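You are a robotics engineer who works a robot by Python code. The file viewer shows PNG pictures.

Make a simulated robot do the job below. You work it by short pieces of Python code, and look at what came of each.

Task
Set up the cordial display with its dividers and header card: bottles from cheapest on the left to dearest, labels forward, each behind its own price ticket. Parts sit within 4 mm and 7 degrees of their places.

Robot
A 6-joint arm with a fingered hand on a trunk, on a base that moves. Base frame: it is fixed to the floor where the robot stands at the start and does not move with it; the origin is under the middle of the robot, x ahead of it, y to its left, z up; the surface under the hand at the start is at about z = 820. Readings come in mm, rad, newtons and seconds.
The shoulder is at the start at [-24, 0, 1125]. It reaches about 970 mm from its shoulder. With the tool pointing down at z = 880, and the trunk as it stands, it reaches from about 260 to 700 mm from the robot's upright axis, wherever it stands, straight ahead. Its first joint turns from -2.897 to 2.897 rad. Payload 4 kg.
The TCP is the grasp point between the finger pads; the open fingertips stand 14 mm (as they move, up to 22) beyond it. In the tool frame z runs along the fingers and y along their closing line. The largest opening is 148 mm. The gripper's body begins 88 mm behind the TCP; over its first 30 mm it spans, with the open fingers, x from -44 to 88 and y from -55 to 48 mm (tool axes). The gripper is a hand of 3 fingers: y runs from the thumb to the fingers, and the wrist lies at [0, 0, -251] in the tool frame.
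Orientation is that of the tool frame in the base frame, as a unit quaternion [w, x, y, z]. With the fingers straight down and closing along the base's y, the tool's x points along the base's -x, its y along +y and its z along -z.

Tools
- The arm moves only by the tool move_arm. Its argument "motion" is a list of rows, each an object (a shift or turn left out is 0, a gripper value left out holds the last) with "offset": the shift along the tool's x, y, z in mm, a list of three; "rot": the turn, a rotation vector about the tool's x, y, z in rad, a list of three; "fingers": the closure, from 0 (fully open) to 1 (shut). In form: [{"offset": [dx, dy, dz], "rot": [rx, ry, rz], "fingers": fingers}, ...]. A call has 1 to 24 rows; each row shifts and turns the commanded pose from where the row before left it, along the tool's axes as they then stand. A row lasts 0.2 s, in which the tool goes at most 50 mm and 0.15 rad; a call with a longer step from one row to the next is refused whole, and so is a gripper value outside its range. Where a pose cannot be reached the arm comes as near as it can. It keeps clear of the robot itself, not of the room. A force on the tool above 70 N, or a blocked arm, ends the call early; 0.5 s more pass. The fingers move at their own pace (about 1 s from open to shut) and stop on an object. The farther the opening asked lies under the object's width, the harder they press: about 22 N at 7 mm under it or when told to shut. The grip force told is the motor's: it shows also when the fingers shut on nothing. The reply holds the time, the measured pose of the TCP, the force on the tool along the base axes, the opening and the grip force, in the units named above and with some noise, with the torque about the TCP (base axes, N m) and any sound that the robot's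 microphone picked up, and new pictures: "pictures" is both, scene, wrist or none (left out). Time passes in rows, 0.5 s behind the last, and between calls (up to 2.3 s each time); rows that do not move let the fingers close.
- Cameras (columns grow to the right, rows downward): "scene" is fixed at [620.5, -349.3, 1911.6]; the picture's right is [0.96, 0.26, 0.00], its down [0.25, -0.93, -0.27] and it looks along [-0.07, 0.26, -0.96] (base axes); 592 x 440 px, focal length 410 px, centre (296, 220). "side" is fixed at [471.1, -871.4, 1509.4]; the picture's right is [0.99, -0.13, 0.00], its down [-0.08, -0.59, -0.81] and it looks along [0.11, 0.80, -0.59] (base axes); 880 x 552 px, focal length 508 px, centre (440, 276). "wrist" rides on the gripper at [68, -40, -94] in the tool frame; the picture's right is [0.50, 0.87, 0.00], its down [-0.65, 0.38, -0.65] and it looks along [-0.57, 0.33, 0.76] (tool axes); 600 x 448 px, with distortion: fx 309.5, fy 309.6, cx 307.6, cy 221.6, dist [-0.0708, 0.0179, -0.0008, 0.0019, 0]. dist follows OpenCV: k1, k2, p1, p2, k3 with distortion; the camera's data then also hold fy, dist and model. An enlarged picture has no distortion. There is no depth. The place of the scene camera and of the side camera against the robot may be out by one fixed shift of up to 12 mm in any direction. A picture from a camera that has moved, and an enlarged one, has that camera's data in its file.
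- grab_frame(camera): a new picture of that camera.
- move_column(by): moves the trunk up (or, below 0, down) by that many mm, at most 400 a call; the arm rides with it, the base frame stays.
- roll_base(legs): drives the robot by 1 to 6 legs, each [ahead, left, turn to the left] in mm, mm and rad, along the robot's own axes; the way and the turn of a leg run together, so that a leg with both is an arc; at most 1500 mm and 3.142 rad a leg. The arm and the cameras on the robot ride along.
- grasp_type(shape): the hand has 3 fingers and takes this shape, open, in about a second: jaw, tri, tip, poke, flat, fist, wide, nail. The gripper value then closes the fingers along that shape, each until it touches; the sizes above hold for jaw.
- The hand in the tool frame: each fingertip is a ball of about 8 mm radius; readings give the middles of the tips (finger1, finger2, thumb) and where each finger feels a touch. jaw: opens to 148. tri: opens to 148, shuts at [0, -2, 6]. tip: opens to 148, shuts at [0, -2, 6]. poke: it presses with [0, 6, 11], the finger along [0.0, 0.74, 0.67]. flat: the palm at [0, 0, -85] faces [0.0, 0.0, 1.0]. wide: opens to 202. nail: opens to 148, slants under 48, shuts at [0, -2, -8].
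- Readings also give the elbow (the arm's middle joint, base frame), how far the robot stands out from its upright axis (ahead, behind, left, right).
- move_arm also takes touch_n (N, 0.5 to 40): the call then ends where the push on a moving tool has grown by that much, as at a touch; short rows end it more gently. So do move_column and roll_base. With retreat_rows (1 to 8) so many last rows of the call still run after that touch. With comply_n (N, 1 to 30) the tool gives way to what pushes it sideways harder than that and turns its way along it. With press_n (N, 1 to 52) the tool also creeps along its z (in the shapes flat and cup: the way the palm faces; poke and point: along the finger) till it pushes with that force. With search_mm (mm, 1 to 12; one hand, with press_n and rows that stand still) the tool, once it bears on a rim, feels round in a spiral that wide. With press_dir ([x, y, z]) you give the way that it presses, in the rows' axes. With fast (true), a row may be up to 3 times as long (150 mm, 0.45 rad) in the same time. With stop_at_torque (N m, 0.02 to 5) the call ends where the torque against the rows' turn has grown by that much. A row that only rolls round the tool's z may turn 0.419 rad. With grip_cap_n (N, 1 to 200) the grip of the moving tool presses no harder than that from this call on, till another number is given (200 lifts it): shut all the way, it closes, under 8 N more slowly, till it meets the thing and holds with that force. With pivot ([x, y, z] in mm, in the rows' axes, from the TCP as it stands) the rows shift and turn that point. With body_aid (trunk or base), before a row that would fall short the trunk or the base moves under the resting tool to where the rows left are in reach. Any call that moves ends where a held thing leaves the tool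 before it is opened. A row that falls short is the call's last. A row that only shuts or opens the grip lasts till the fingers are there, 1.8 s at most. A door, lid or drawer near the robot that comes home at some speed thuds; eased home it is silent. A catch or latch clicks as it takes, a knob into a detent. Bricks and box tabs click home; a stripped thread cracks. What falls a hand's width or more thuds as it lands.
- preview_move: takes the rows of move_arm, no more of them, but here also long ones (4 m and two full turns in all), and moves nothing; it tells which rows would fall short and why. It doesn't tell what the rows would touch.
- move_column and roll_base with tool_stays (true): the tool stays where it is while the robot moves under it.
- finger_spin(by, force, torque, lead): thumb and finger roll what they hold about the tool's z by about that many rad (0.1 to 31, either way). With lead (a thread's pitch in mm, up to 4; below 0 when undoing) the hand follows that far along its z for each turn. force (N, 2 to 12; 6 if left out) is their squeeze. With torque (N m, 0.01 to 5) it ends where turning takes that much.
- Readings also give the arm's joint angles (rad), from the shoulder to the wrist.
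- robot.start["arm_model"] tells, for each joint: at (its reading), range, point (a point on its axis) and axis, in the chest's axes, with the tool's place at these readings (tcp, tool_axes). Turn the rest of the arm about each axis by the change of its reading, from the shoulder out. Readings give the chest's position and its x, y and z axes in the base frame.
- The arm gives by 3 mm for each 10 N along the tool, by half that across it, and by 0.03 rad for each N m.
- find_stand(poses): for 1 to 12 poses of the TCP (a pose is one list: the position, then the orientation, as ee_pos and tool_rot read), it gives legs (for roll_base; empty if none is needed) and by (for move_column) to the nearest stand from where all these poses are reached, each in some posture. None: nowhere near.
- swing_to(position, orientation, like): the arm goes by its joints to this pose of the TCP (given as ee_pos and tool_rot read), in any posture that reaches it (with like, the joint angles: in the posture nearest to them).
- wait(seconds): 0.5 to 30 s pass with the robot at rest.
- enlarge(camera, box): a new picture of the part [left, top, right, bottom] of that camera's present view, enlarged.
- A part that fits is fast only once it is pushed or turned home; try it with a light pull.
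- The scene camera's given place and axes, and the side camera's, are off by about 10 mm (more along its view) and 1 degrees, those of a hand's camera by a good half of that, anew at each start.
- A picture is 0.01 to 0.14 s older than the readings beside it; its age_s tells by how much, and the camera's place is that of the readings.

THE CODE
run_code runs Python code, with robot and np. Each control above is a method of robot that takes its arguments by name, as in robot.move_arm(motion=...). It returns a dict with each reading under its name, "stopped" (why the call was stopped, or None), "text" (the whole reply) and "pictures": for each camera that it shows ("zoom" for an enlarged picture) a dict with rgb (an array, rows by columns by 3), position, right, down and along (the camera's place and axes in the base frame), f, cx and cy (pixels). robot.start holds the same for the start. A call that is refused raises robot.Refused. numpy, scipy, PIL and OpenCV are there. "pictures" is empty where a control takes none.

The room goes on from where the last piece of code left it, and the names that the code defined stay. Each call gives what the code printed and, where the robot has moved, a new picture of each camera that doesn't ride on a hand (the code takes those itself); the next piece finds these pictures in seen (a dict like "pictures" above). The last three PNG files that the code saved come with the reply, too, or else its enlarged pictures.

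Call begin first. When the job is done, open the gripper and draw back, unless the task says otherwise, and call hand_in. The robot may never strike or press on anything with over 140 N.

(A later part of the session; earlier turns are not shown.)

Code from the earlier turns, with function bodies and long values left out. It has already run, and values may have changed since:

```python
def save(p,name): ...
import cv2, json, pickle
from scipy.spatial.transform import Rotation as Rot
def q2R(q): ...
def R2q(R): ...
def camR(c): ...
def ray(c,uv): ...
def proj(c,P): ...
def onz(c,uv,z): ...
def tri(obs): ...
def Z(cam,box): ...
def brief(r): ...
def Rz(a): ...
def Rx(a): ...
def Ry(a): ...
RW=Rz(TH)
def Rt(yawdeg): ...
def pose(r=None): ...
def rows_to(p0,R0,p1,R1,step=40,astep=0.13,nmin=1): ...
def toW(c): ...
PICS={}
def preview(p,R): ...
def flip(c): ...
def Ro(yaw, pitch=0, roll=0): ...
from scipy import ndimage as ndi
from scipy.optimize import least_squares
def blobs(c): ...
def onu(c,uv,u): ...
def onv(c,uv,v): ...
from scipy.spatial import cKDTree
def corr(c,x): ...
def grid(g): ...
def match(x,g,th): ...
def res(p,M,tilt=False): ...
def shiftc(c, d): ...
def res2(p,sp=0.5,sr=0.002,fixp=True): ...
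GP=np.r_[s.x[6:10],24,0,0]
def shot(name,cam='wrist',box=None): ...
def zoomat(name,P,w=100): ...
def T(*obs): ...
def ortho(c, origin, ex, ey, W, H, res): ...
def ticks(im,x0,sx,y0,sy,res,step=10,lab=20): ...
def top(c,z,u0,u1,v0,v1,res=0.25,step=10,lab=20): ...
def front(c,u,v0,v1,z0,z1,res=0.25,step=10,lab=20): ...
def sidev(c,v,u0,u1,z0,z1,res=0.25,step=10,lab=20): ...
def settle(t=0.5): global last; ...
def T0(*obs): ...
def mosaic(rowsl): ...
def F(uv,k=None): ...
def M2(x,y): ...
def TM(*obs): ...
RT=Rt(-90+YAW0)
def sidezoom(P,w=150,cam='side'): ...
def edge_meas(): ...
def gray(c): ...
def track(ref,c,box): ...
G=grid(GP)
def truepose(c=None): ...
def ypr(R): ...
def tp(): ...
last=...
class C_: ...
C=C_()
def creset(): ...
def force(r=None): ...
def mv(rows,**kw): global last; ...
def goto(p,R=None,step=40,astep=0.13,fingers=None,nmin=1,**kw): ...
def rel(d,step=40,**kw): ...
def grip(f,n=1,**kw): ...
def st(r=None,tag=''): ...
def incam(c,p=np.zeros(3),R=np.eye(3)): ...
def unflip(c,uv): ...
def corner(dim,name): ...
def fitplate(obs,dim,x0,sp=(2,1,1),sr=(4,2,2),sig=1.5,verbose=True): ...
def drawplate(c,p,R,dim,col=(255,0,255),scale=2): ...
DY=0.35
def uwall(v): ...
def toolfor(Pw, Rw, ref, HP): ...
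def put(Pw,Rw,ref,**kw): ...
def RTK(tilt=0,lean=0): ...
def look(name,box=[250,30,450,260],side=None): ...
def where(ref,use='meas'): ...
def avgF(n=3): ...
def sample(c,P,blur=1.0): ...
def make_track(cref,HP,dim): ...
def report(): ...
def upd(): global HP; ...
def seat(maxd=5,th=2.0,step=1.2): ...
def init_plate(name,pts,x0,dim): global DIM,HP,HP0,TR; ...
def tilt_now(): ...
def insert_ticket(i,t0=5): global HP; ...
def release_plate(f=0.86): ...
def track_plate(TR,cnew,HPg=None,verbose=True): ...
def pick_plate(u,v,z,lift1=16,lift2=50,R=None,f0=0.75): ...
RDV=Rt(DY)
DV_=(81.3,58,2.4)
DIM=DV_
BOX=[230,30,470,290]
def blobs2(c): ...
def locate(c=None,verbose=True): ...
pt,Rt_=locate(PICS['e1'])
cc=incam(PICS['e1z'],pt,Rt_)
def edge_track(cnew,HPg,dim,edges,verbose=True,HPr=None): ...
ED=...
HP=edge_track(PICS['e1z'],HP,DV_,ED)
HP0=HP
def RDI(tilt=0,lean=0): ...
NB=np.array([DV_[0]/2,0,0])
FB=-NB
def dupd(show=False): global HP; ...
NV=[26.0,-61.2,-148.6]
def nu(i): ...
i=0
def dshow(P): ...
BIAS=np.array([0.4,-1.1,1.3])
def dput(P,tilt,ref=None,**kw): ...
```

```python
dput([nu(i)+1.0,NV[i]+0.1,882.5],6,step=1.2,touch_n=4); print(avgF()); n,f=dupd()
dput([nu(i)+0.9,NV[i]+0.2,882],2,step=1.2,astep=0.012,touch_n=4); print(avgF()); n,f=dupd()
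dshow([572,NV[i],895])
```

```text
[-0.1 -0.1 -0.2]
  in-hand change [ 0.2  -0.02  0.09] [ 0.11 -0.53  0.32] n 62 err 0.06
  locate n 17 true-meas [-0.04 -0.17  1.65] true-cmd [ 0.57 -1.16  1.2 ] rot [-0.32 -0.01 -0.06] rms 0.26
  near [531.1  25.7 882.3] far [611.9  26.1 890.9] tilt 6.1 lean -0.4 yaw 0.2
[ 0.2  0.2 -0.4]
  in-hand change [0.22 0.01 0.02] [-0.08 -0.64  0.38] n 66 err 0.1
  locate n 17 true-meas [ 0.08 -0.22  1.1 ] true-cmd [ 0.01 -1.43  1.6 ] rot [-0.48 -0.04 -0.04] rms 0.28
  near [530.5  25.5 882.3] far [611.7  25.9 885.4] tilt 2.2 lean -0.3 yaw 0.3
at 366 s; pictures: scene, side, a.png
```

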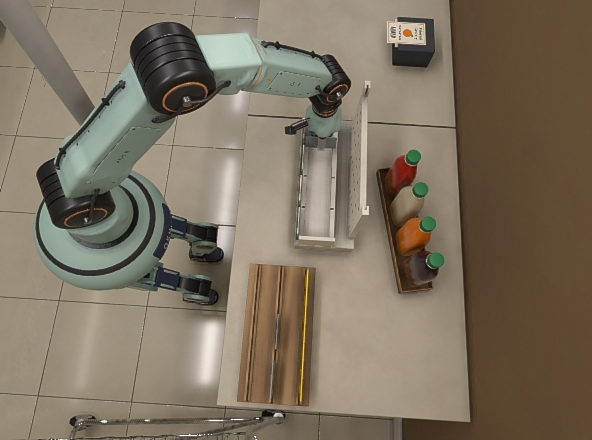

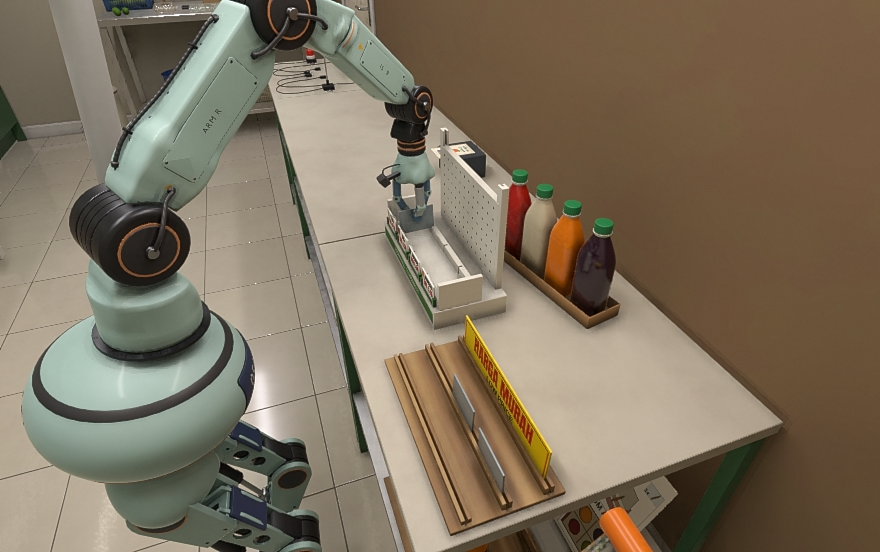

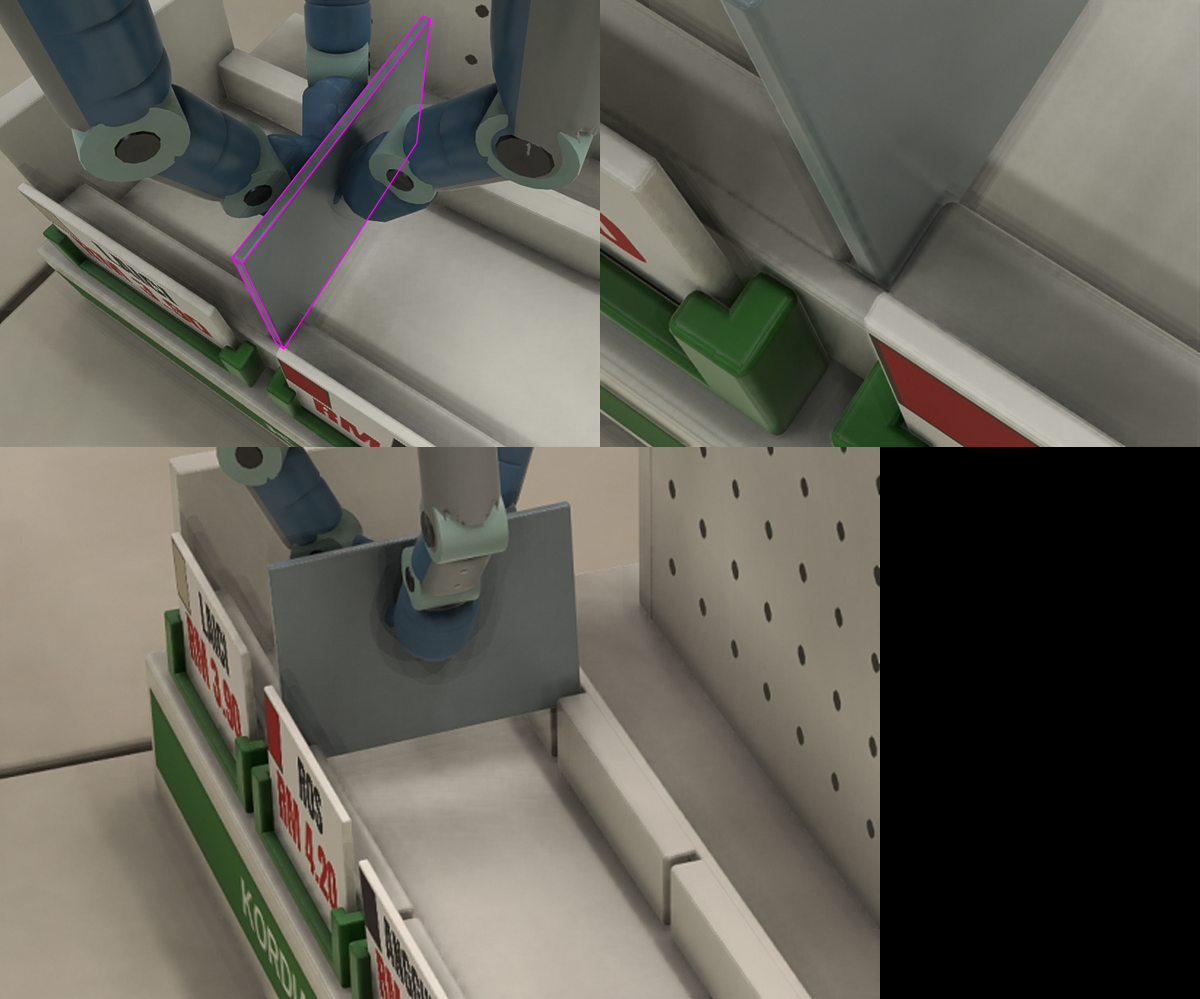

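```python
def finish_div(i):
    dput([nu(i)+1.2,NV[i]+0.1,876],0,step=1.5,astep=0.012,touch_n=4); print(avgF()); n,f=dupd()
    if last['stopped'] or max(n[2],f[2])>880: return False
    dput([nu(i)+1.2,NV[i]+0.1,868],0,step=1.5,astep=0.012,touch_n=4); print(avgF()); n,f=dupd()
    if not seat(6): return False
    n,f=dupd()
    grip(0.86,3); st(); rel([0,0,35],step=5,touch_n=4); st(); rel([0,0,30],step=20,fingers=0.75)
    return True
def fetch_div(v,i,name):
    goto([540,C.p[1],1000],RDV,fingers=0.75); goto([520,-150,1010],RDV); goto([490,-300,1000],RT)
    if not pick_plate(490.7,v,873.5,lift1=20,lift2=60): return
    goto([500,-300,1030],RT); goto([520,-150,1030],RDV)
    goto([572,NV[i]+2.5,1000],RDV); goto([572,NV[i]+2.5,960],RDV); settle(); st()
    c=shot(name,box=BOX); return c
ok=finish_div(0); print(ok)
s=sidezoom([572,NV[0],895],w=130)
if ok:
    c=fetch_div(-466.7,1,'e2z')
    HPn=edge_track(c,HP0,DV_,ED)
    save(mosaic([[flip(c),flip(drawplate(incam(c),*HPn,DIM,scale=1))],[s['rgb']]]),'a.png')
```

```text
[-0.2 -0.  -0. ]
  in-hand change [ 0.27 -0.06 -0.16] [ 0.11 -0.78  0.38] n 63 err 0.39
  locate n 17 true-meas [ 1.49 -0.77  1.37] true-cmd [ 0.74 -1.39  1.73] rot [-0.39  0.   -0.01] rms 0.36
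  near [531.4  25.3 876.6] far [612.7  25.8 876.8] tilt 0.1 lean -0.6 yaw 0.4
[-1.9  0.5 -0.2]
  in-hand change [ 0.37 -0.02 -0.11] [0.04 0.1  0.39] n 66 err 0.56
  locate n 14 true-meas [ 0.66 -0.15  2.21] true-cmd [ 0.82 -1.59  2.58] rot [-0.47 -0.04  0.04] rms 0.22
  near [530.9  25.2 869.8] far [612.2  25.7 868.7] tilt -0.8 lean -0.4 yaw 0.4
   seat [570.6  26.4 865.1] [-1.4 -0.   0.6]
   seat [570.4  26.5 864.8] [-0.8  0.2  2. ]
  in-hand change [ 0.37 -0.05 -0.38] [ 0.04 -0.82  0.46] n 65 err 0.54
  locate n 14 true-meas [ 0.66 -0.58  2.28] true-cmd [ 0.41 -1.52  2.85] rot [-0.48 -0.08  0.05] rms 0.24
  near [531.1  25.3 867.3] far [612.4  25.7 867.5] tilt 0.1 lean -0.4 yaw 0.3
 p [570.9  29.7 907.7] cmd [570.8  29.5 907.7] ypr [ 0.5  1.6 -1. ] F [-0.2  0.2  0.7] M [0.01 0.04 0.  ] gap 20.8 g 0.1 
 p [572.1  29.3 943.9] cmd [570.9  29.5 942.8] ypr [ 0.5  1.6 -1. ] F [-0.   0.8 -0.1] M [0.03 0.   0.03] gap 20.9 g 0.0 
True
at p [ 489.7 -466.5  873.9] cmd [ 490.6 -466.7  873.6] ypr [-89.6   0.    0. ] F [-0.4  0.7  0.8] M [0.01 0.02 0.02] gap 37.1 g 0.0 
shut p [ 489.5 -466.4  873.9] cmd [ 490.6 -466.7  873.6] ypr [-89.6   0.    0. ] F [-0.2  0.2  0.2] M [-0.03  0.01  0.01] gap 2.4 g 22.4 
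[[4.9, 4.0, 5.1], [-5.7, 4.0, 4.9], [0.0, -8.9, 6.2]] ['touch: [[2.1, 2.2, 4.9], -, [0.3, -4.8, 5.7]]']
up1 p [ 489.9 -466.9  893.6] cmd [ 490.5 -466.7  893.6] ypr [-89.6   0.    0. ] F [ 0.8  0.2 -0.3] M [ 0.03 -0.01 -0.02] gap 2.4 g 21.8 
up2 p [ 490.5 -465.2  953.7] cmd [ 490.5 -466.5  953.6] ypr [-89.6   0.    0. ] F [ 0.3  0.  -0.1] M [-0.01  0.01 -0.01] gap 2.4 g 21.6 
 p [572.7 -57.9 959.2] cmd [572.2 -58.6 959.8] ypr [ 0.3  0.  -0. ] F [ 0.1 -0.4 -0.3] M [ 0.03 -0.01  0.01] gap 2.4 g 22.6 
  in-hand change [0.62 0.74 0.57] [-0.41  1.21  0.08] n 58 err 0.08
at 401 s; pictures: scene, side, a.png
```

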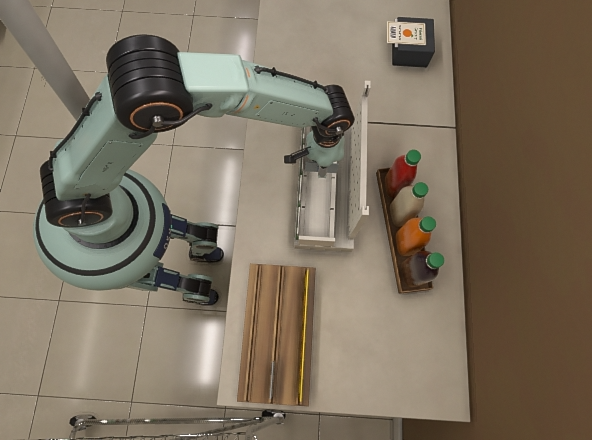

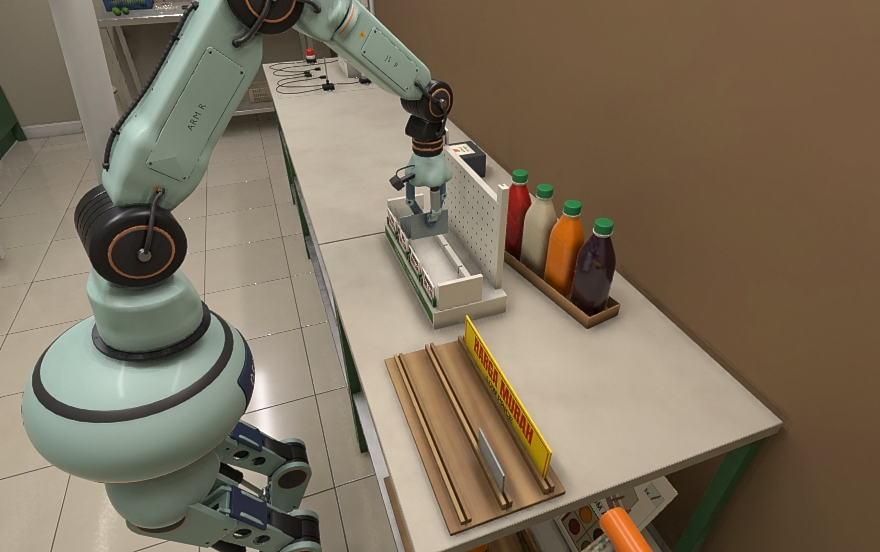

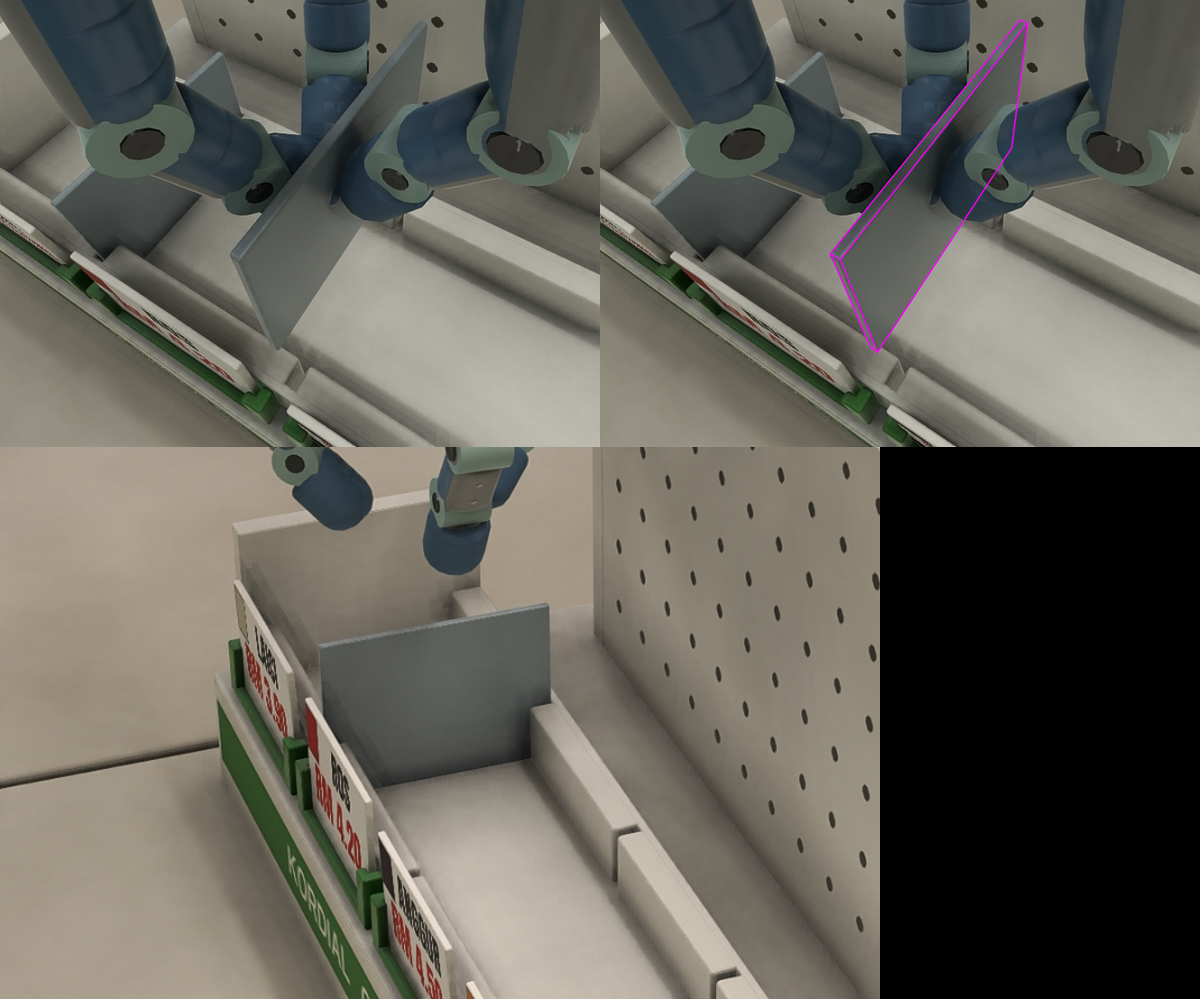

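```python
def start_div(i):
    global BIAS
    errs=[]
    for z in [900,895,891]:
        tgt=np.array([nu(i)+4.3,NV[i],z]); dput(tgt,6,step=4); n,f=dupd(); errs.append(n-(tgt-BIAS))
        BIAS=np.mean(errs,0)
    print('bias',BIAS)
    for k in range(4):
        dput([nu(i)+4.3,NV[i]+[0,0,.7,-.7][k],883.5],6,step=1.5,touch_n=4); print('corner',avgF()); n,f=dupd()
        if n[2]<885.3 and f[2]-n[2]>6: break
        dput([nu(i)+4.3,NV[i],891],6,step=2); dupd()
    else: return False
    dput([nu(i)+1.0,NV[i]+0.1,882.5],6,step=1.2,touch_n=4); print('slide',avgF()); n,f=dupd()
    dput([nu(i)+0.9,NV[i]+0.2,882],1,step=1.2,astep=0.012,touch_n=4); print('level',avgF()); n,f=dupd()
    return f[2]<885.5
HP=HP0=HPn; HP=HP0=edge_track(PICS['e2z'],HP0,DV_,ED)
ok=start_div(1); print(ok)
dshow([572,NV[1],895])
```

```text
in-hand change [-0.04  0.06  0.11] [-0.06 -0.05  0.03] n 59 err 0.03
  in-hand change [-0.13  0.03  0.11] [-0.    0.15 -0.06] n 53 err 0.04
  locate n 35 true-meas [0.99 0.06 1.94] true-cmd [0.35 0.15 2.09] rot [ 0.02 -0.09 -0.1 ] rms 0.23
  near [534.7 -59.9 900.8] far [615.5 -59.4 909.2] tilt 5.9 lean 0.0 yaw 0.3
  in-hand change [-0.12  0.03  0.09] [-0.09  0.09 -0.01] n 57 err 0.04
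  locate n 31 true-meas [-0.51  0.44  1.41] true-cmd [ 0.13 -1.02  2.48] rot [-0.29 -0.05 -0.04] rms 0.36
  near [534.6 -62.8 895.5] far [615.5 -62.4 904.2] tilt 6.1 lean -0.2 yaw 0.3
  in-hand change [-0.03 -0.09 -0.08] [-0.    0.4  -0.14] n 55 err 0.17
  locate n 32 true-meas [0.62 0.49 1.67] true-cmd [ 0.44 -0.73  2.14] rot [-0.32 -0.06 -0.04] rms 0.29
  near [534.5 -62.  891.2] far [615.4 -61.4 899.3] tilt 5.8 lean -0.4 yaw 0.4
bias [ 0.264 -0.848  2.393]
corner [-0.1  0.  -0.1]
  in-hand change [ 0.03 -0.03 -0.03] [-0.04  0.04  0.04] n 63 err 0.12
  locate n 32 true-meas [ 0.26 -0.18  1.67] true-cmd [ 0.17 -0.8   2.  ] rot [-0.4   0.13  0.04] rms 0.27
  near [534.7 -61.4 883. ] far [615.5 -61.  891.8] tilt 6.2 lean -0.4 yaw 0.2
slide [ 0.  -0.5 -0.3]
  in-hand change [0.05 0.01 0.11] [ 0.38 -0.36 -0.27] n 58 err 0.08
  locate n 33 true-meas [ 0.85 -1.01  1.42] true-cmd [ 0.63 -0.3   2.77] rot [-0.36 -0.06 -0.06] rms 1.15
  near [532.1 -61.2 882.6] far [612.9 -60.3 891.8] tilt 6.5 lean -0.8 yaw 0.6
level [-0.2 -0.9 -0. ]
  in-hand change [ 0.15 -0.08 -0.1 ] [ 0.45  0.27 -0.14] n 65 err 0.06
  locate n 27 true-meas [0.52 0.05 2.5 ] true-cmd [ 0.63 -0.5   2.7 ] rot [-0.36 -0.14  0.19] rms 0.23
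  near [531.3 -61.2 882.9] far [612.6 -60.6 883.6] tilt 0.5 lean -0.4 yaw 0.4
True
at 410 s; pictures: scene, side, a.png
```

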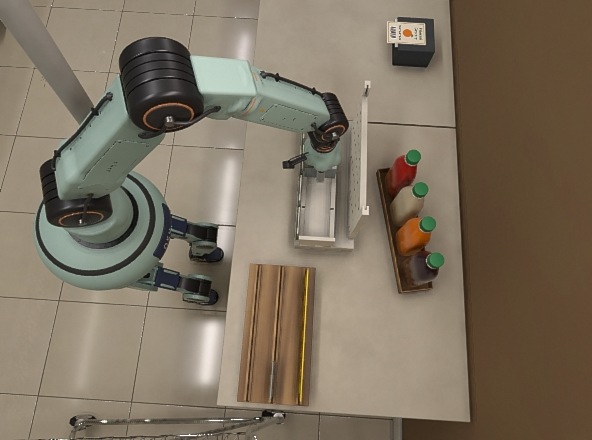

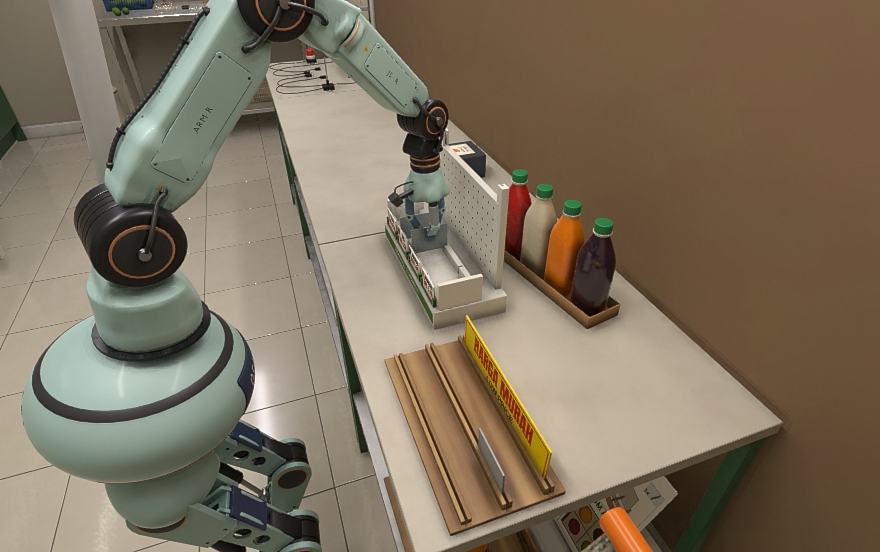

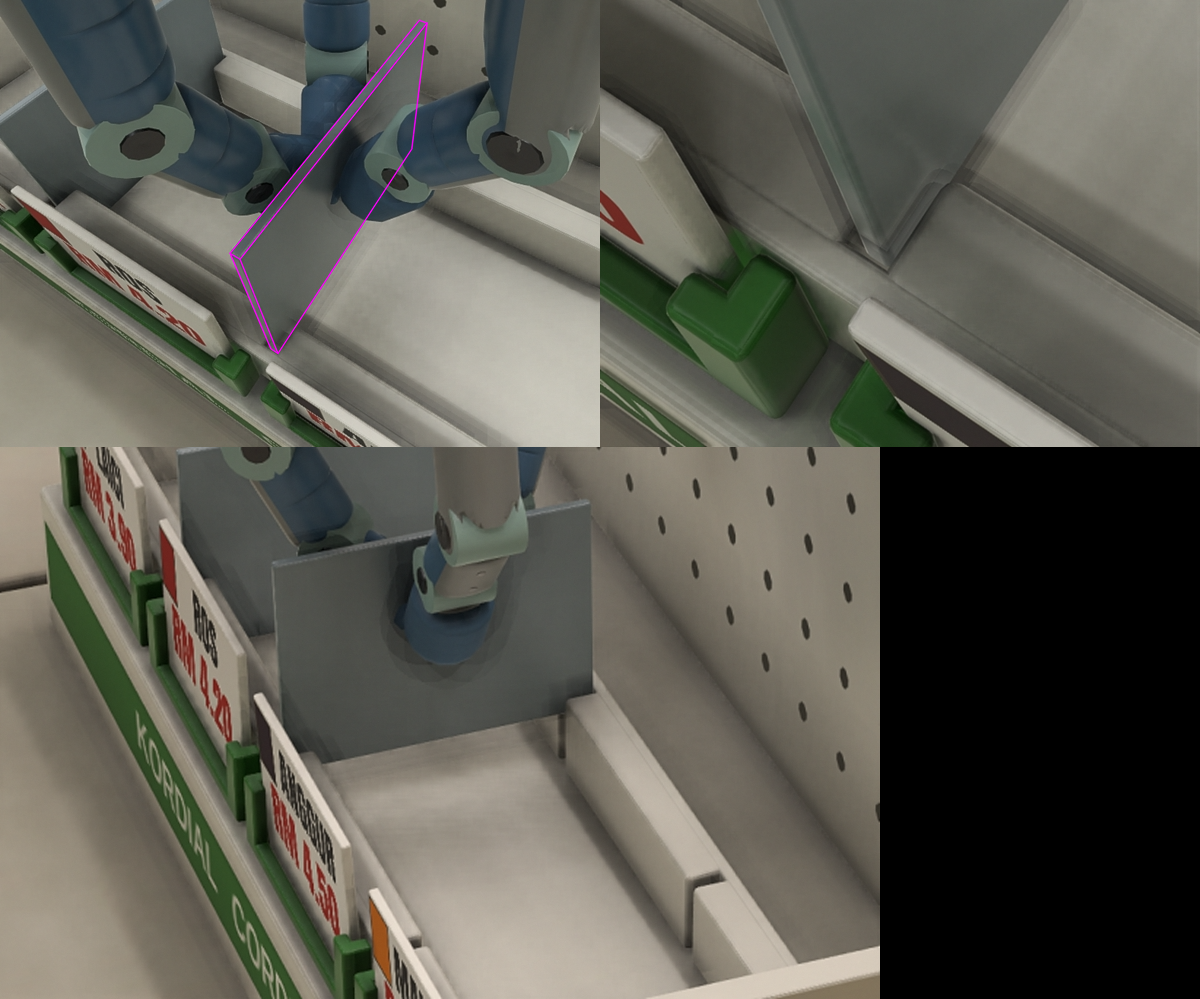

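```python
ok=finish_div(1); print(ok)
if ok:
    c=fetch_div(-576.3,2,'e3z')
    for k in range(2): HP=HP0=edge_track(c,HP0,DV_,ED)
    im0=flip(drawplate(incam(c),*HP,DIM,scale=1)); save(im0,'b.png')
    ok=start_div(2); print(ok)
    dshow([572,NV[2],895])
```

```text
[-1.1 -0.   0.1]
  in-hand change [ 0.29 -0.12 -0.16] [ 0.61  0.58 -0.11] n 66 err 0.07
  locate n 26 true-meas [ 0.89 -0.36  2.79] true-cmd [ 0.4  -0.8   2.98] rot [-0.02 -0.03  0.07] rms 0.24
  near [531.3 -61.3 876.9] far [612.6 -60.7 876.5] tilt -0.3 lean -0.2 yaw 0.4
[-3.2 -0.2  0.6]
  in-hand change [ 0.42 -0.11 -0.13] [ 0.7   1.02 -0.1 ] n 65 err 0.13
  locate n 23 true-meas [-0.43 -0.73  1.17] true-cmd [ 0.41 -0.95  3.23] rot [-0.11 -0.05  0.04] rms 0.28
  near [531.4 -61.3 869.1] far [612.7 -60.8 868.5] tilt -0.4 lean -0.2 yaw 0.4
   seat [571.7 -62.1 865.8] [-3.  -0.3  0.7]
   seat [571.2 -60.6 864.1] [-3.6 -0.4  1.8]
   seat [571.2 -60.5 863.9] [-3.3 -0.4  4.4]
  in-hand change [ 0.5  -0.09 -0.48] [0.75 0.48 0.03] n 65 err 0.12
  locate n 23 true-meas [ 0.6  -0.87  3.04] true-cmd [ 0.26 -1.34  5.01] rot [-0.11 -0.07  0.01] rms 0.3
  near [531.5 -61.6 867.2] far [612.8 -61.3 867.5] tilt 0.2 lean -0.2 yaw 0.2
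 p [571.4 -59.  908.5] cmd [571.8 -58.6 906.1] ypr [ 0.1 -0.9 -1. ] F [-0.4 -0.3  0.3] M [-0.   -0.01 -0.02] gap 19.7 g 0.0 
 p [571.4 -59.4 941.5] cmd [571.7 -58.6 941.2] ypr [ 0.1 -0.9 -1. ] F [-0.4 -0.7 -0.5] M [ 0.01 -0.02  0.  ] gap 19.9 g 0.0 
True
at p [ 491.1 -577.6  873.2] cmd [ 490.8 -576.5  873.5] ypr [-89.6  -0.   -0. ] F [ 0.5 -0.5  0.3] M [-0.01  0.02  0.  ] gap 35.6 g 0.0 
shut p [ 490.7 -575.8  872.1] cmd [ 490.8 -576.5  873.5] ypr [-89.6  -0.   -0. ] F [0.2 0.1 0.2] M [0.02 0.01 0.01] gap 3.9 g 21.8 
[[6.3, 4.4, 3.8], [-5.1, 3.7, 4.7], [-1.0, -8.8, 5.3]] ['touch: [-, [-2.9, 2.4, 4.8], [-0.3, -4.0, 4.9]]']
up1 p [ 491.2 -577.4  893.6] cmd [ 490.8 -576.6  893.5] ypr [-89.6  -0.   -0. ] F [ 0.1  0.5 -0.6] M [-0.01  0.   -0.02] gap 3.9 g 22.3 
up2 p [ 491.7 -575.9  952.9] cmd [ 490.9 -576.5  953.5] ypr [-89.6  -0.   -0. ] F [-0.5 -0.1  0.2] M [ 0.02 -0.02  0.03] gap 3.9 g 21.9 
 p [ 571.7 -145.1  960. ] cmd [ 571.9 -145.9  960. ] ypr [ 0.3  0.  -0. ] F [ 0.2 -0.2  0.1] M [0.04 0.   0.01] gap 3.9 g 22.1 
  in-hand change [ 0.06 -0.16 -1.17] [ 0.01  0.04 -0.01] n 53 err 0.04
  in-hand change [ 0.03 -0.04 -0.13] [-0.07  0.08 -0.05] n 54 err 0.1
  in-hand change [-0.09 -0.05  0.1 ] [ 0.11 -0.12  0.05] n 45 err 0.06
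  locate n 20 true-meas [0.03 0.7  1.98] true-cmd [0.5  0.92 2.28] rot [-0.02 -0.    0.14] rms 0.42
  near [ 535.8 -147.   899.8] far [ 616.6 -146.3  908.4] tilt 6.1 lean -0.1 yaw 0.5
  in-hand change [-0.15  0.08  0.11] [-0.27 -0.13  0.08] n 53 err 0.08
  locate n 18 true-meas [0.18 0.04 1.58] true-cmd [1.39 0.17 1.7 ] rot [-0.09 -0.    0.11] rms 0.09
  near [ 536.1 -148.9  894.5] far [ 617.  -148.3  903.1] tilt 6.0 lean 0.3 yaw 0.5
  in-hand change [-0.07  0.03  0.06] [-0.19 -0.02  0.01] n 50 err 0.18
  locate n 18 true-meas [0.56 0.17 1.81] true-cmd [1.05 0.13 1.9 ] rot [ 0.22 -0.01  0.07] rms 0.09
  near [ 535.  -149.1  891.1] far [ 615.8 -148.4  899.4] tilt 5.9 lean 0.2 yaw 0.5
bias [1.138 0.447 1.959]
corner [-0.1  0.1 -0.3]
  in-hand change [-0.05  0.06  0.1 ] [-0.01 -0.17 -0.16] n 50 err 0.04
  locate n 18 true-meas [0.35 0.39 1.09] true-cmd [0.81 0.69 1.87] rot [0.09 0.05 0.12] rms 0.1
  near [ 535.  -148.5  883.4] far [ 615.9 -147.6  892. ] tilt 6.1 lean -0.0 yaw 0.6
slide [-0.1 -0.3 -0.1]
  in-hand change [0.02 0.04 0.16] [ 0.07 -0.7   0.12] n 54 err 0.04
  locate n 15 true-meas [0.74 0.43 1.64] true-cmd [0.57 0.36 1.85] rot [-0.05  0.02  0.05] rms 0.1
  near [ 531.6 -148.6  882. ] far [ 612.4 -148.4  891.2] tilt 6.5 lean -0.1 yaw 0.1
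level [0.7 0.1 0. ]
  in-hand change [ 0.19 -0.18 -0.09] [ 0.6  -1.15  0.19] n 58 err 0.07
  locate n 14 true-meas [0.91 0.55 0.88] true-cmd [0.6  0.15 1.55] rot [-0.01  0.06 -0.08] rms 0.1
  near [ 531.4 -149.2  881.6] far [ 612.6 -148.9  883.6] tilt 1.4 lean -0.5 yaw 0.2
True
at 456 s; pictures: scene, side, b.png, a.png
```

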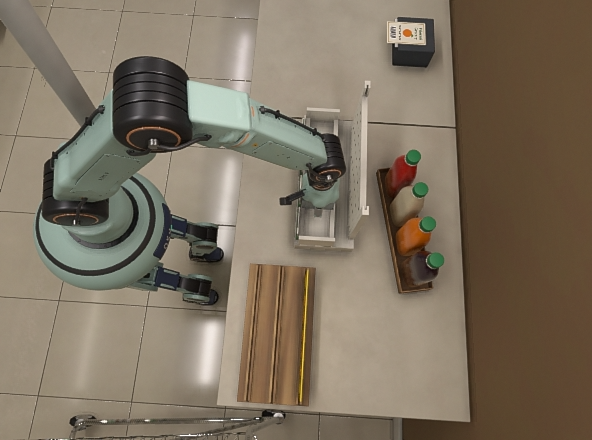

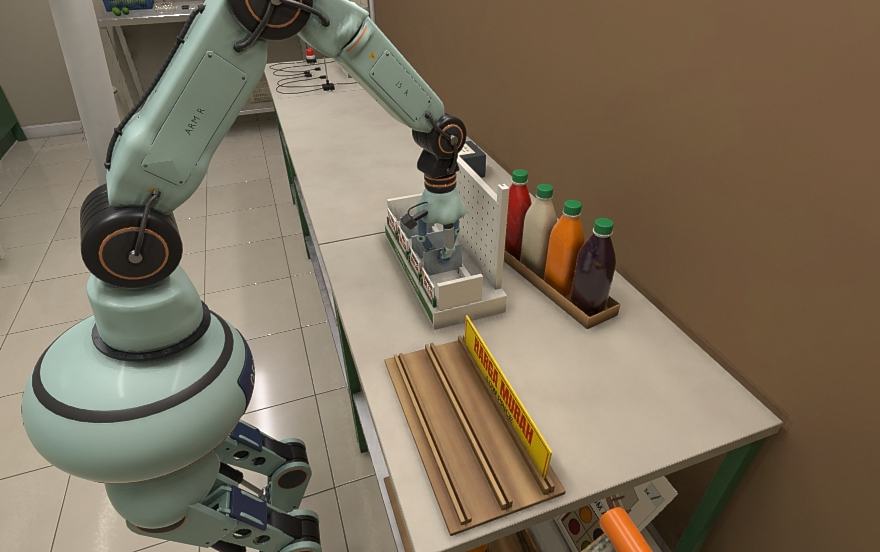

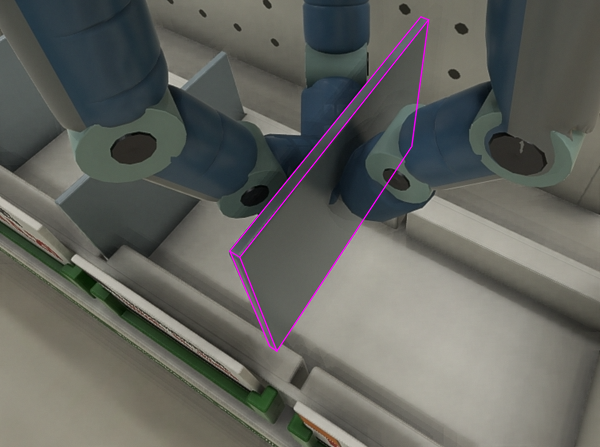

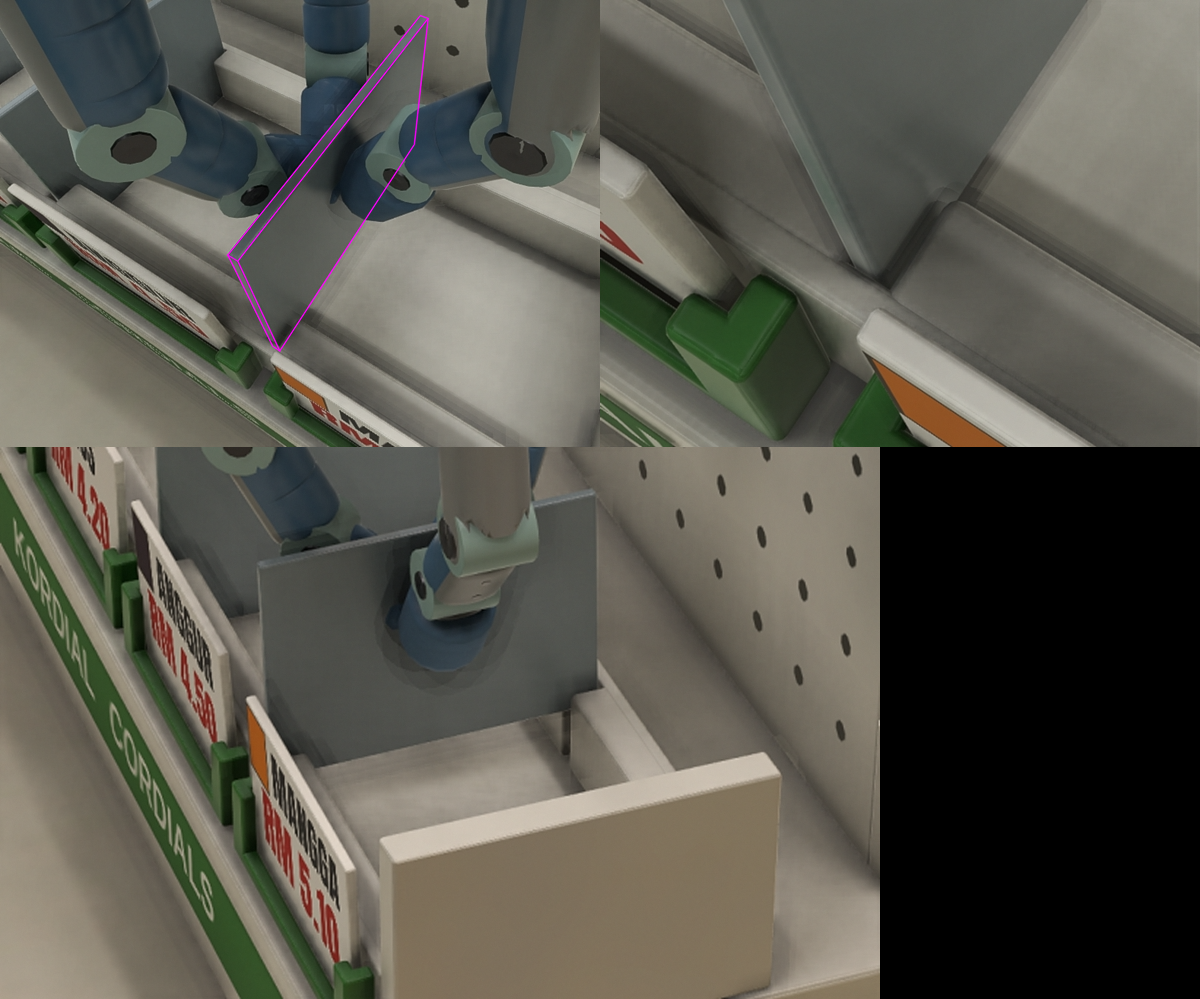

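```python
ok=finish_div(2); print(ok)
goto([540,-150,1020],RDV); goto([500,-150,1170],Rt(-30)); goto([560,-100,1170],Rt(-30)); st()
s=sidezoom([572,-60,895],w=220)
a=shot('sc','scene',[20,140,270,326]); b=shot('sd','side',[10,250,460,532])
save(mosaic([[a['rgb'],b['rgb']],[s['rgb']]]),'a.png')
print(last['text'])
```

```text
[-0.2  0.  -0.4]
  in-hand change [ 0.15 -0.13 -0.12] [ 0.39 -0.73  0.23] n 66 err 0.53
  locate n 14 true-meas [1.58 0.52 2.46] true-cmd [ 1.15 -0.35  2.72] rot [-0.11 -0.02  0.19] rms 0.09
  near [ 531.9 -149.4  877.1] far [ 613.2 -148.7  876.5] tilt -0.4 lean 0.1 yaw 0.5
[ 0.1 -0.3 -0. ]
  in-hand change [ 0.21 -0.22 -0.25] [ 0.68 -0.71  0.21] n 63 err 0.37
  locate n 10 true-meas [0.42 0.17 2.43] true-cmd [0.11 0.04 1.52] rot [0.02 0.02 0.08] rms 0.08
  near [ 531.  -149.2  867.7] far [ 612.3 -148.6  867.7] tilt -0.0 lean -0.2 yaw 0.5
   seat [ 571.3 -149.1  864.9] [-0.1  0.4  1.9]
  in-hand change [ 0.18 -0.15 -0.27] [ 0.62 -0.91  0.2 ] n 59 err 0.5
  locate n 9 true-meas [0.37 0.2  2.48] true-cmd [0.05 0.07 2.37] rot [0.03 0.01 0.08] rms 0.08
  near [ 531.1 -149.1  867.3] far [ 612.4 -148.4  867.5] tilt 0.2 lean -0.2 yaw 0.5
 p [ 569.7 -146.9  907.4] cmd [ 571.5 -147.   907.7] ypr [ 0.4  0.2 -1.2] F [-0.  -0.2  0.9] M [-0.   -0.01  0.02] gap 21.1 g 0.1 
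 p [ 571.1 -147.7  942.7] cmd [ 571.5 -147.1  942.7] ypr [ 0.4  0.3 -1.2] F [-0.4  0.1  0.9] M [0.02 0.03 0.02] gap 21.2 g 0.0 
True
 p [ 560.4  -96.8 1168.5] cmd [ 560.1  -99.5 1169.8] ypr [-30.   0.  -0.] F [ 0.2  0.5 -0.4] M [-0.01  0.04 -0.02] gap 37.5 g 0.0 
clock: 469.6
ee_pos: [568.2, 23.9, 1168.5]
tool_rot: [-0.002, 0.155, 0.988, -0.001]
force: [0.1, 0.5, -0.4]
moment: [-0.02, 0.04, -0.02]
finger_gap: 37.5
grasp_force: 0.0
shape: jaw
fingertips: [[22.9, 13.1, 6.2], [-23.8, 13.0, 6.1], [0.0, -27.5, 6.2]]
joint angles: [-0.293, 0.206, 0.0, 1.477, -0.04, 1.335, -0.752]
elbow: [264.2, -139.8, 1465.4]
joints allow a turn about the tool's z of: [3.665, -2.269]
trunk travel left (down, up): [-274.0, 43.0]
robot x, y, heading: [145.4, -199.6, 0.206]
stands out: [526.0, 278.0, 360.0, 260.0]
chest position: [91.6, -213.3, 1128.7]
chest axes: [[0.9701, 0.2034, -0.1328], [-0.2052, 0.9787, 0.0], [0.13, 0.0273, 0.9911]]
at 470 s; pictures: scene, side, a.png
```

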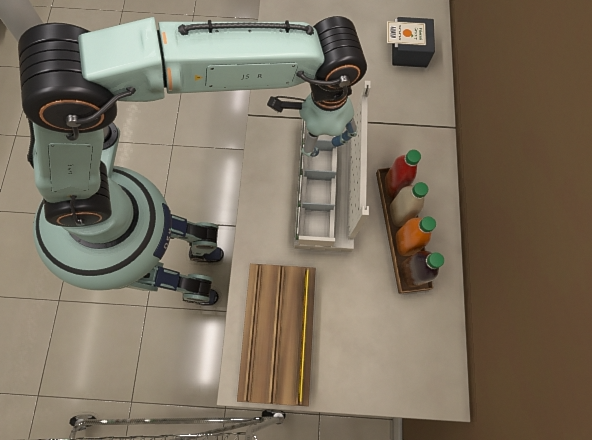

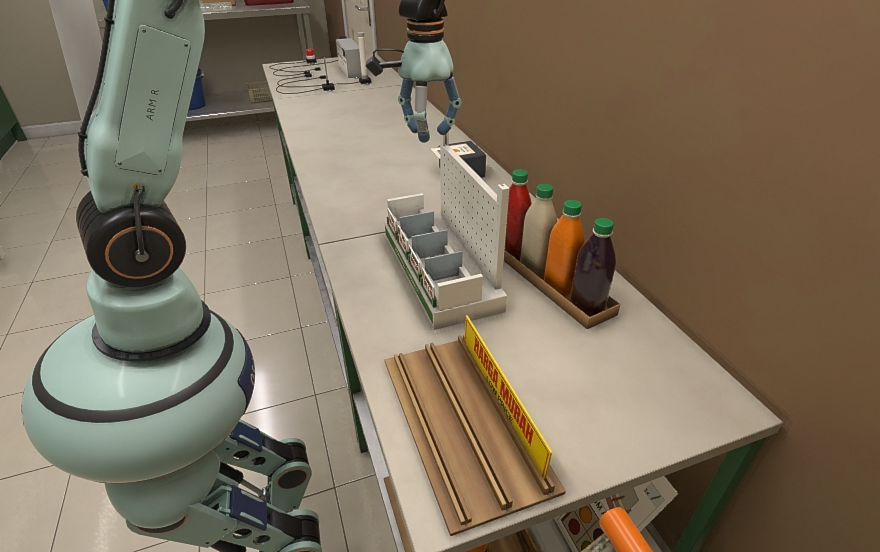

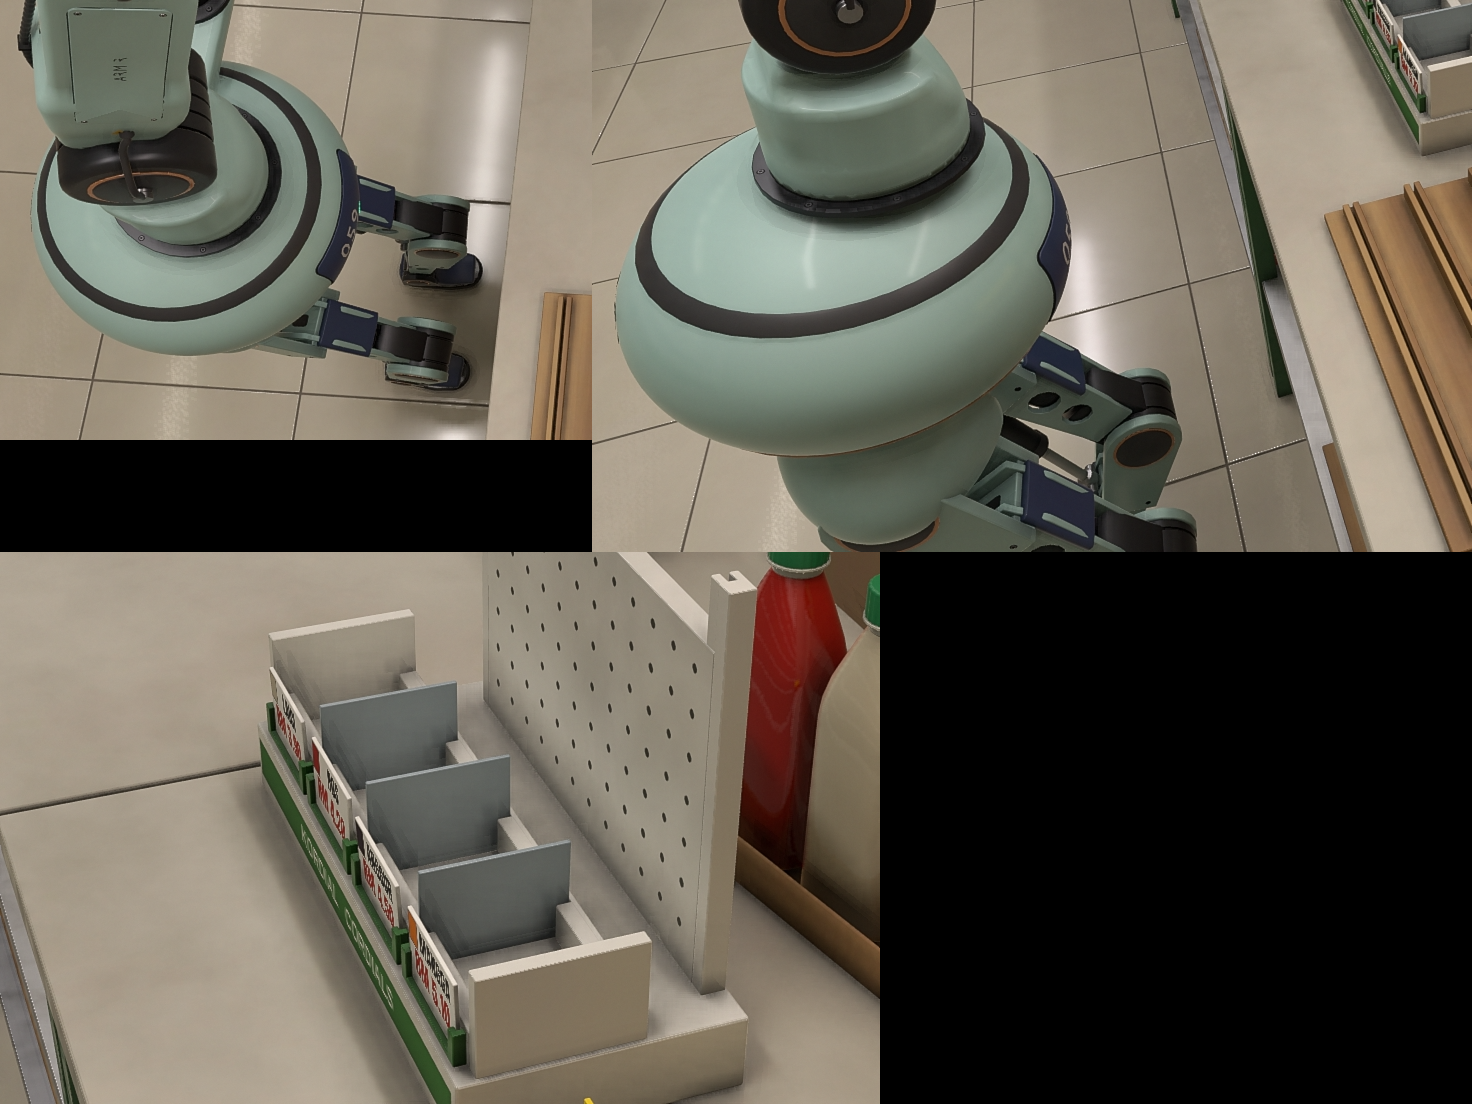

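```python
a=PICS['sc']
print('belly',onz(a,(360,200),850),'edge',onz(a,(510,200),826),'knee',onz(a,(468,215),330),onz(a,(453,345),330),'toe',onz(a,(483,270),30))
def bp(p,R): return list(RW@np.array(p,float))+list(R2q(RW@R))
for poses in [[bp([821,-303,1030],Rt(-200)),bp([777,-64,1030],Rt(-200)),bp([777,-64,1090],Rt(-200))],[bp([777,-64,1300],Rt(-200))],[bp([830,-180,1100],Rt(-200))]]:
    print(robot.find_stand(poses=poses)['text'])
```

```text
belly [ 185.768 -207.137  850.   ] edge [ 351.469 -191.819  826.   ] knee [200.638 -93.33  330.   ] [ 199.134 -310.843  330.   ] toe [ 178.852 -130.931   30.   ]
legs: [[150.0, 75.0, 0.0]]
by: 0.0
legs: None
by: None
legs: [[150.0, 0.0, 0.0]]
by: 0.0
at 470 s; pictures: scene, side
```

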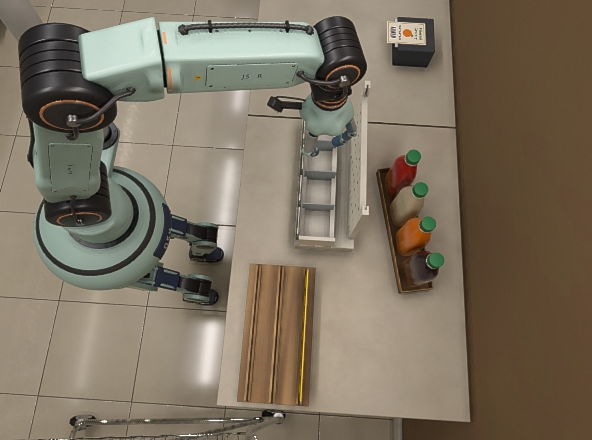

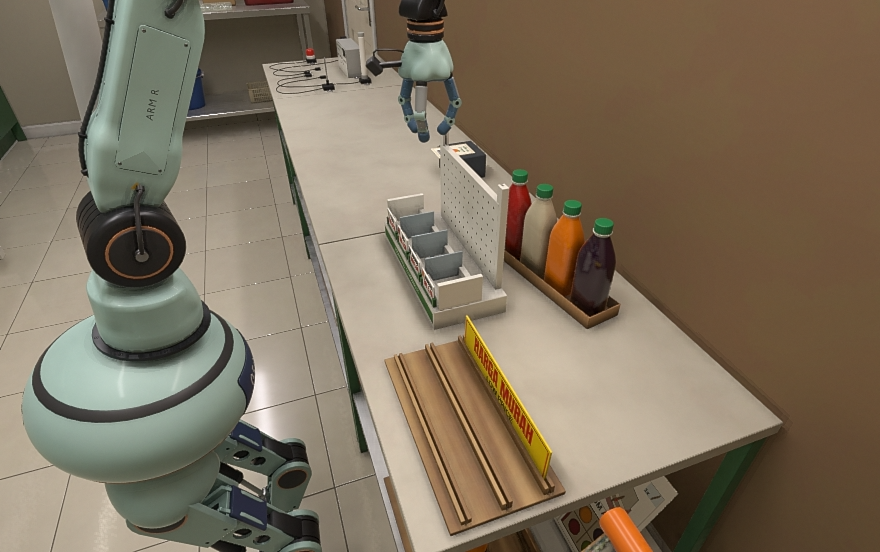

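```python
goto([480,-140,1170],Rt(-30))
last=robot.roll_base(legs=[[108,40,0]],touch_n=10); creset(); print(last['text']); st()
for p,y in [([821,-303,1030],-200),([821,-303,1140],-200),([777,-64,1140],-200),([850,-200,1120],-200)]:
    print(p,robot.find_stand(poses=[bp(p,Rt(y))])['text'].replace('\n',' '))
```

```text
clock: 473.8
ee_pos: [597.0, 26.3, 1170.9]
tool_rot: [-0.001, 0.156, 0.988, 0.0]
force: [-0.3, 0.3, -0.1]
moment: [-0.02, 0.01, -0.02]
finger_gap: 37.5
grasp_force: 0.1
shape: jaw
fingertips: [[22.9, 13.1, 6.2], [-23.8, 13.0, 6.1], [0.0, -27.5, 6.2]]
joint angles: [-0.246, -0.031, 0.0, 1.792, -0.033, 1.251, -0.799]
elbow: [292.2, -122.9, 1493.6]
trunk travel left (down, up): [-274.0, 42.0]
robot x, y, heading: [244.7, -142.8, 0.206]
stands out: [446.0, 278.0, 360.0, 260.0]
chest position: [189.8, -150.4, 1128.7]
chest axes: [[0.9703, 0.2019, -0.133], [-0.2037, 0.979, 0.0002], [0.1302, 0.0269, 0.9911]]
 p [ 589.1 -100.5 1170.9] cmd [ 589.1 -100.5 1170.9] ypr [-30.2   0.1   0. ] F [-0.2  0.4 -0.1] M [-0.02  0.01 -0.02] gap 37.5 g 0.1 
[821, -303, 1030] legs: [] by: 0.0
[821, -303, 1140] legs: None by: None
[777, -64, 1140] legs: [] by: 0.0
[850, -200, 1120] legs: None by: None
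at 474 s; pictures: scene, side
```

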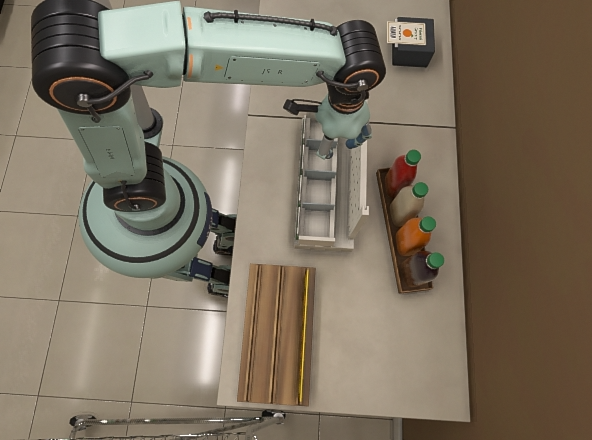

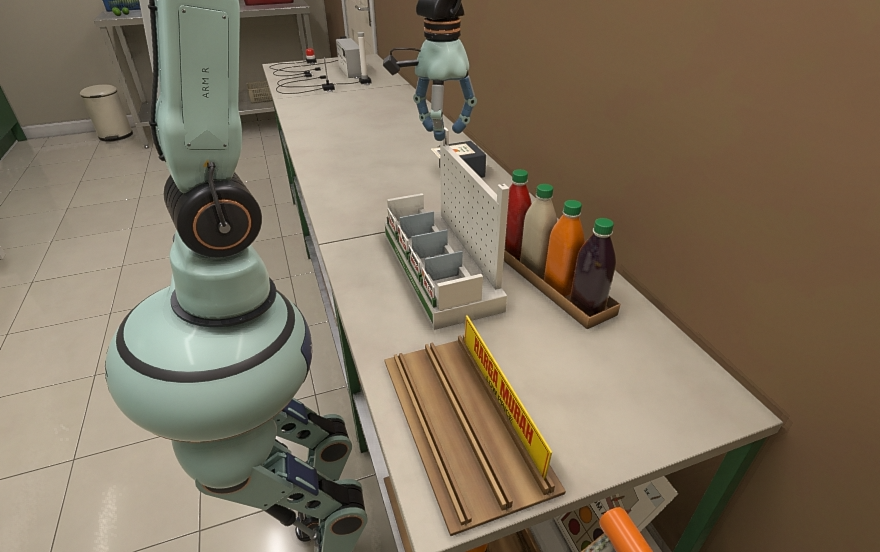

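```python
goto([600,-250,1170],Rt(-115)); goto([700,-300,1150],Rt(-200)); st(); print(last['joint angles'])
for p in [[821,-303,1030],[821,-303,1080],[821,-303,1110],[821,-303,1140],[850,-200,1100],[830,-200,1100]]:
    p0,R0=C.p,C.R
    print(p,robot.preview_move(motion=rows_to(p0,R0,np.array(p,float),Rt(-200),200,0.5))['text'].split('fingertips')[0])
```

```text
p [ 700.5 -300.4 1148.4] cmd [ 700.2 -300.1 1149.4] ypr [160.  -0.  -0.] F [-0.3 -0.3  0.3] M [ 0.04 -0.02 -0.03] gap 37.5 g 0.0 
[0.223, 0.284, 0.0, 1.421, 0.03, 1.306, 1.684]
[821, -303, 1030] every row is in reach

[821, -303, 1080] every row is in reach

[821, -303, 1110] every row is in reach

[821, -303, 1140] every row is in reach

[850, -200, 1100] every row is in reach

[830, -200, 1100] every row is in reach
at 479 s; pictures: scene, side
```

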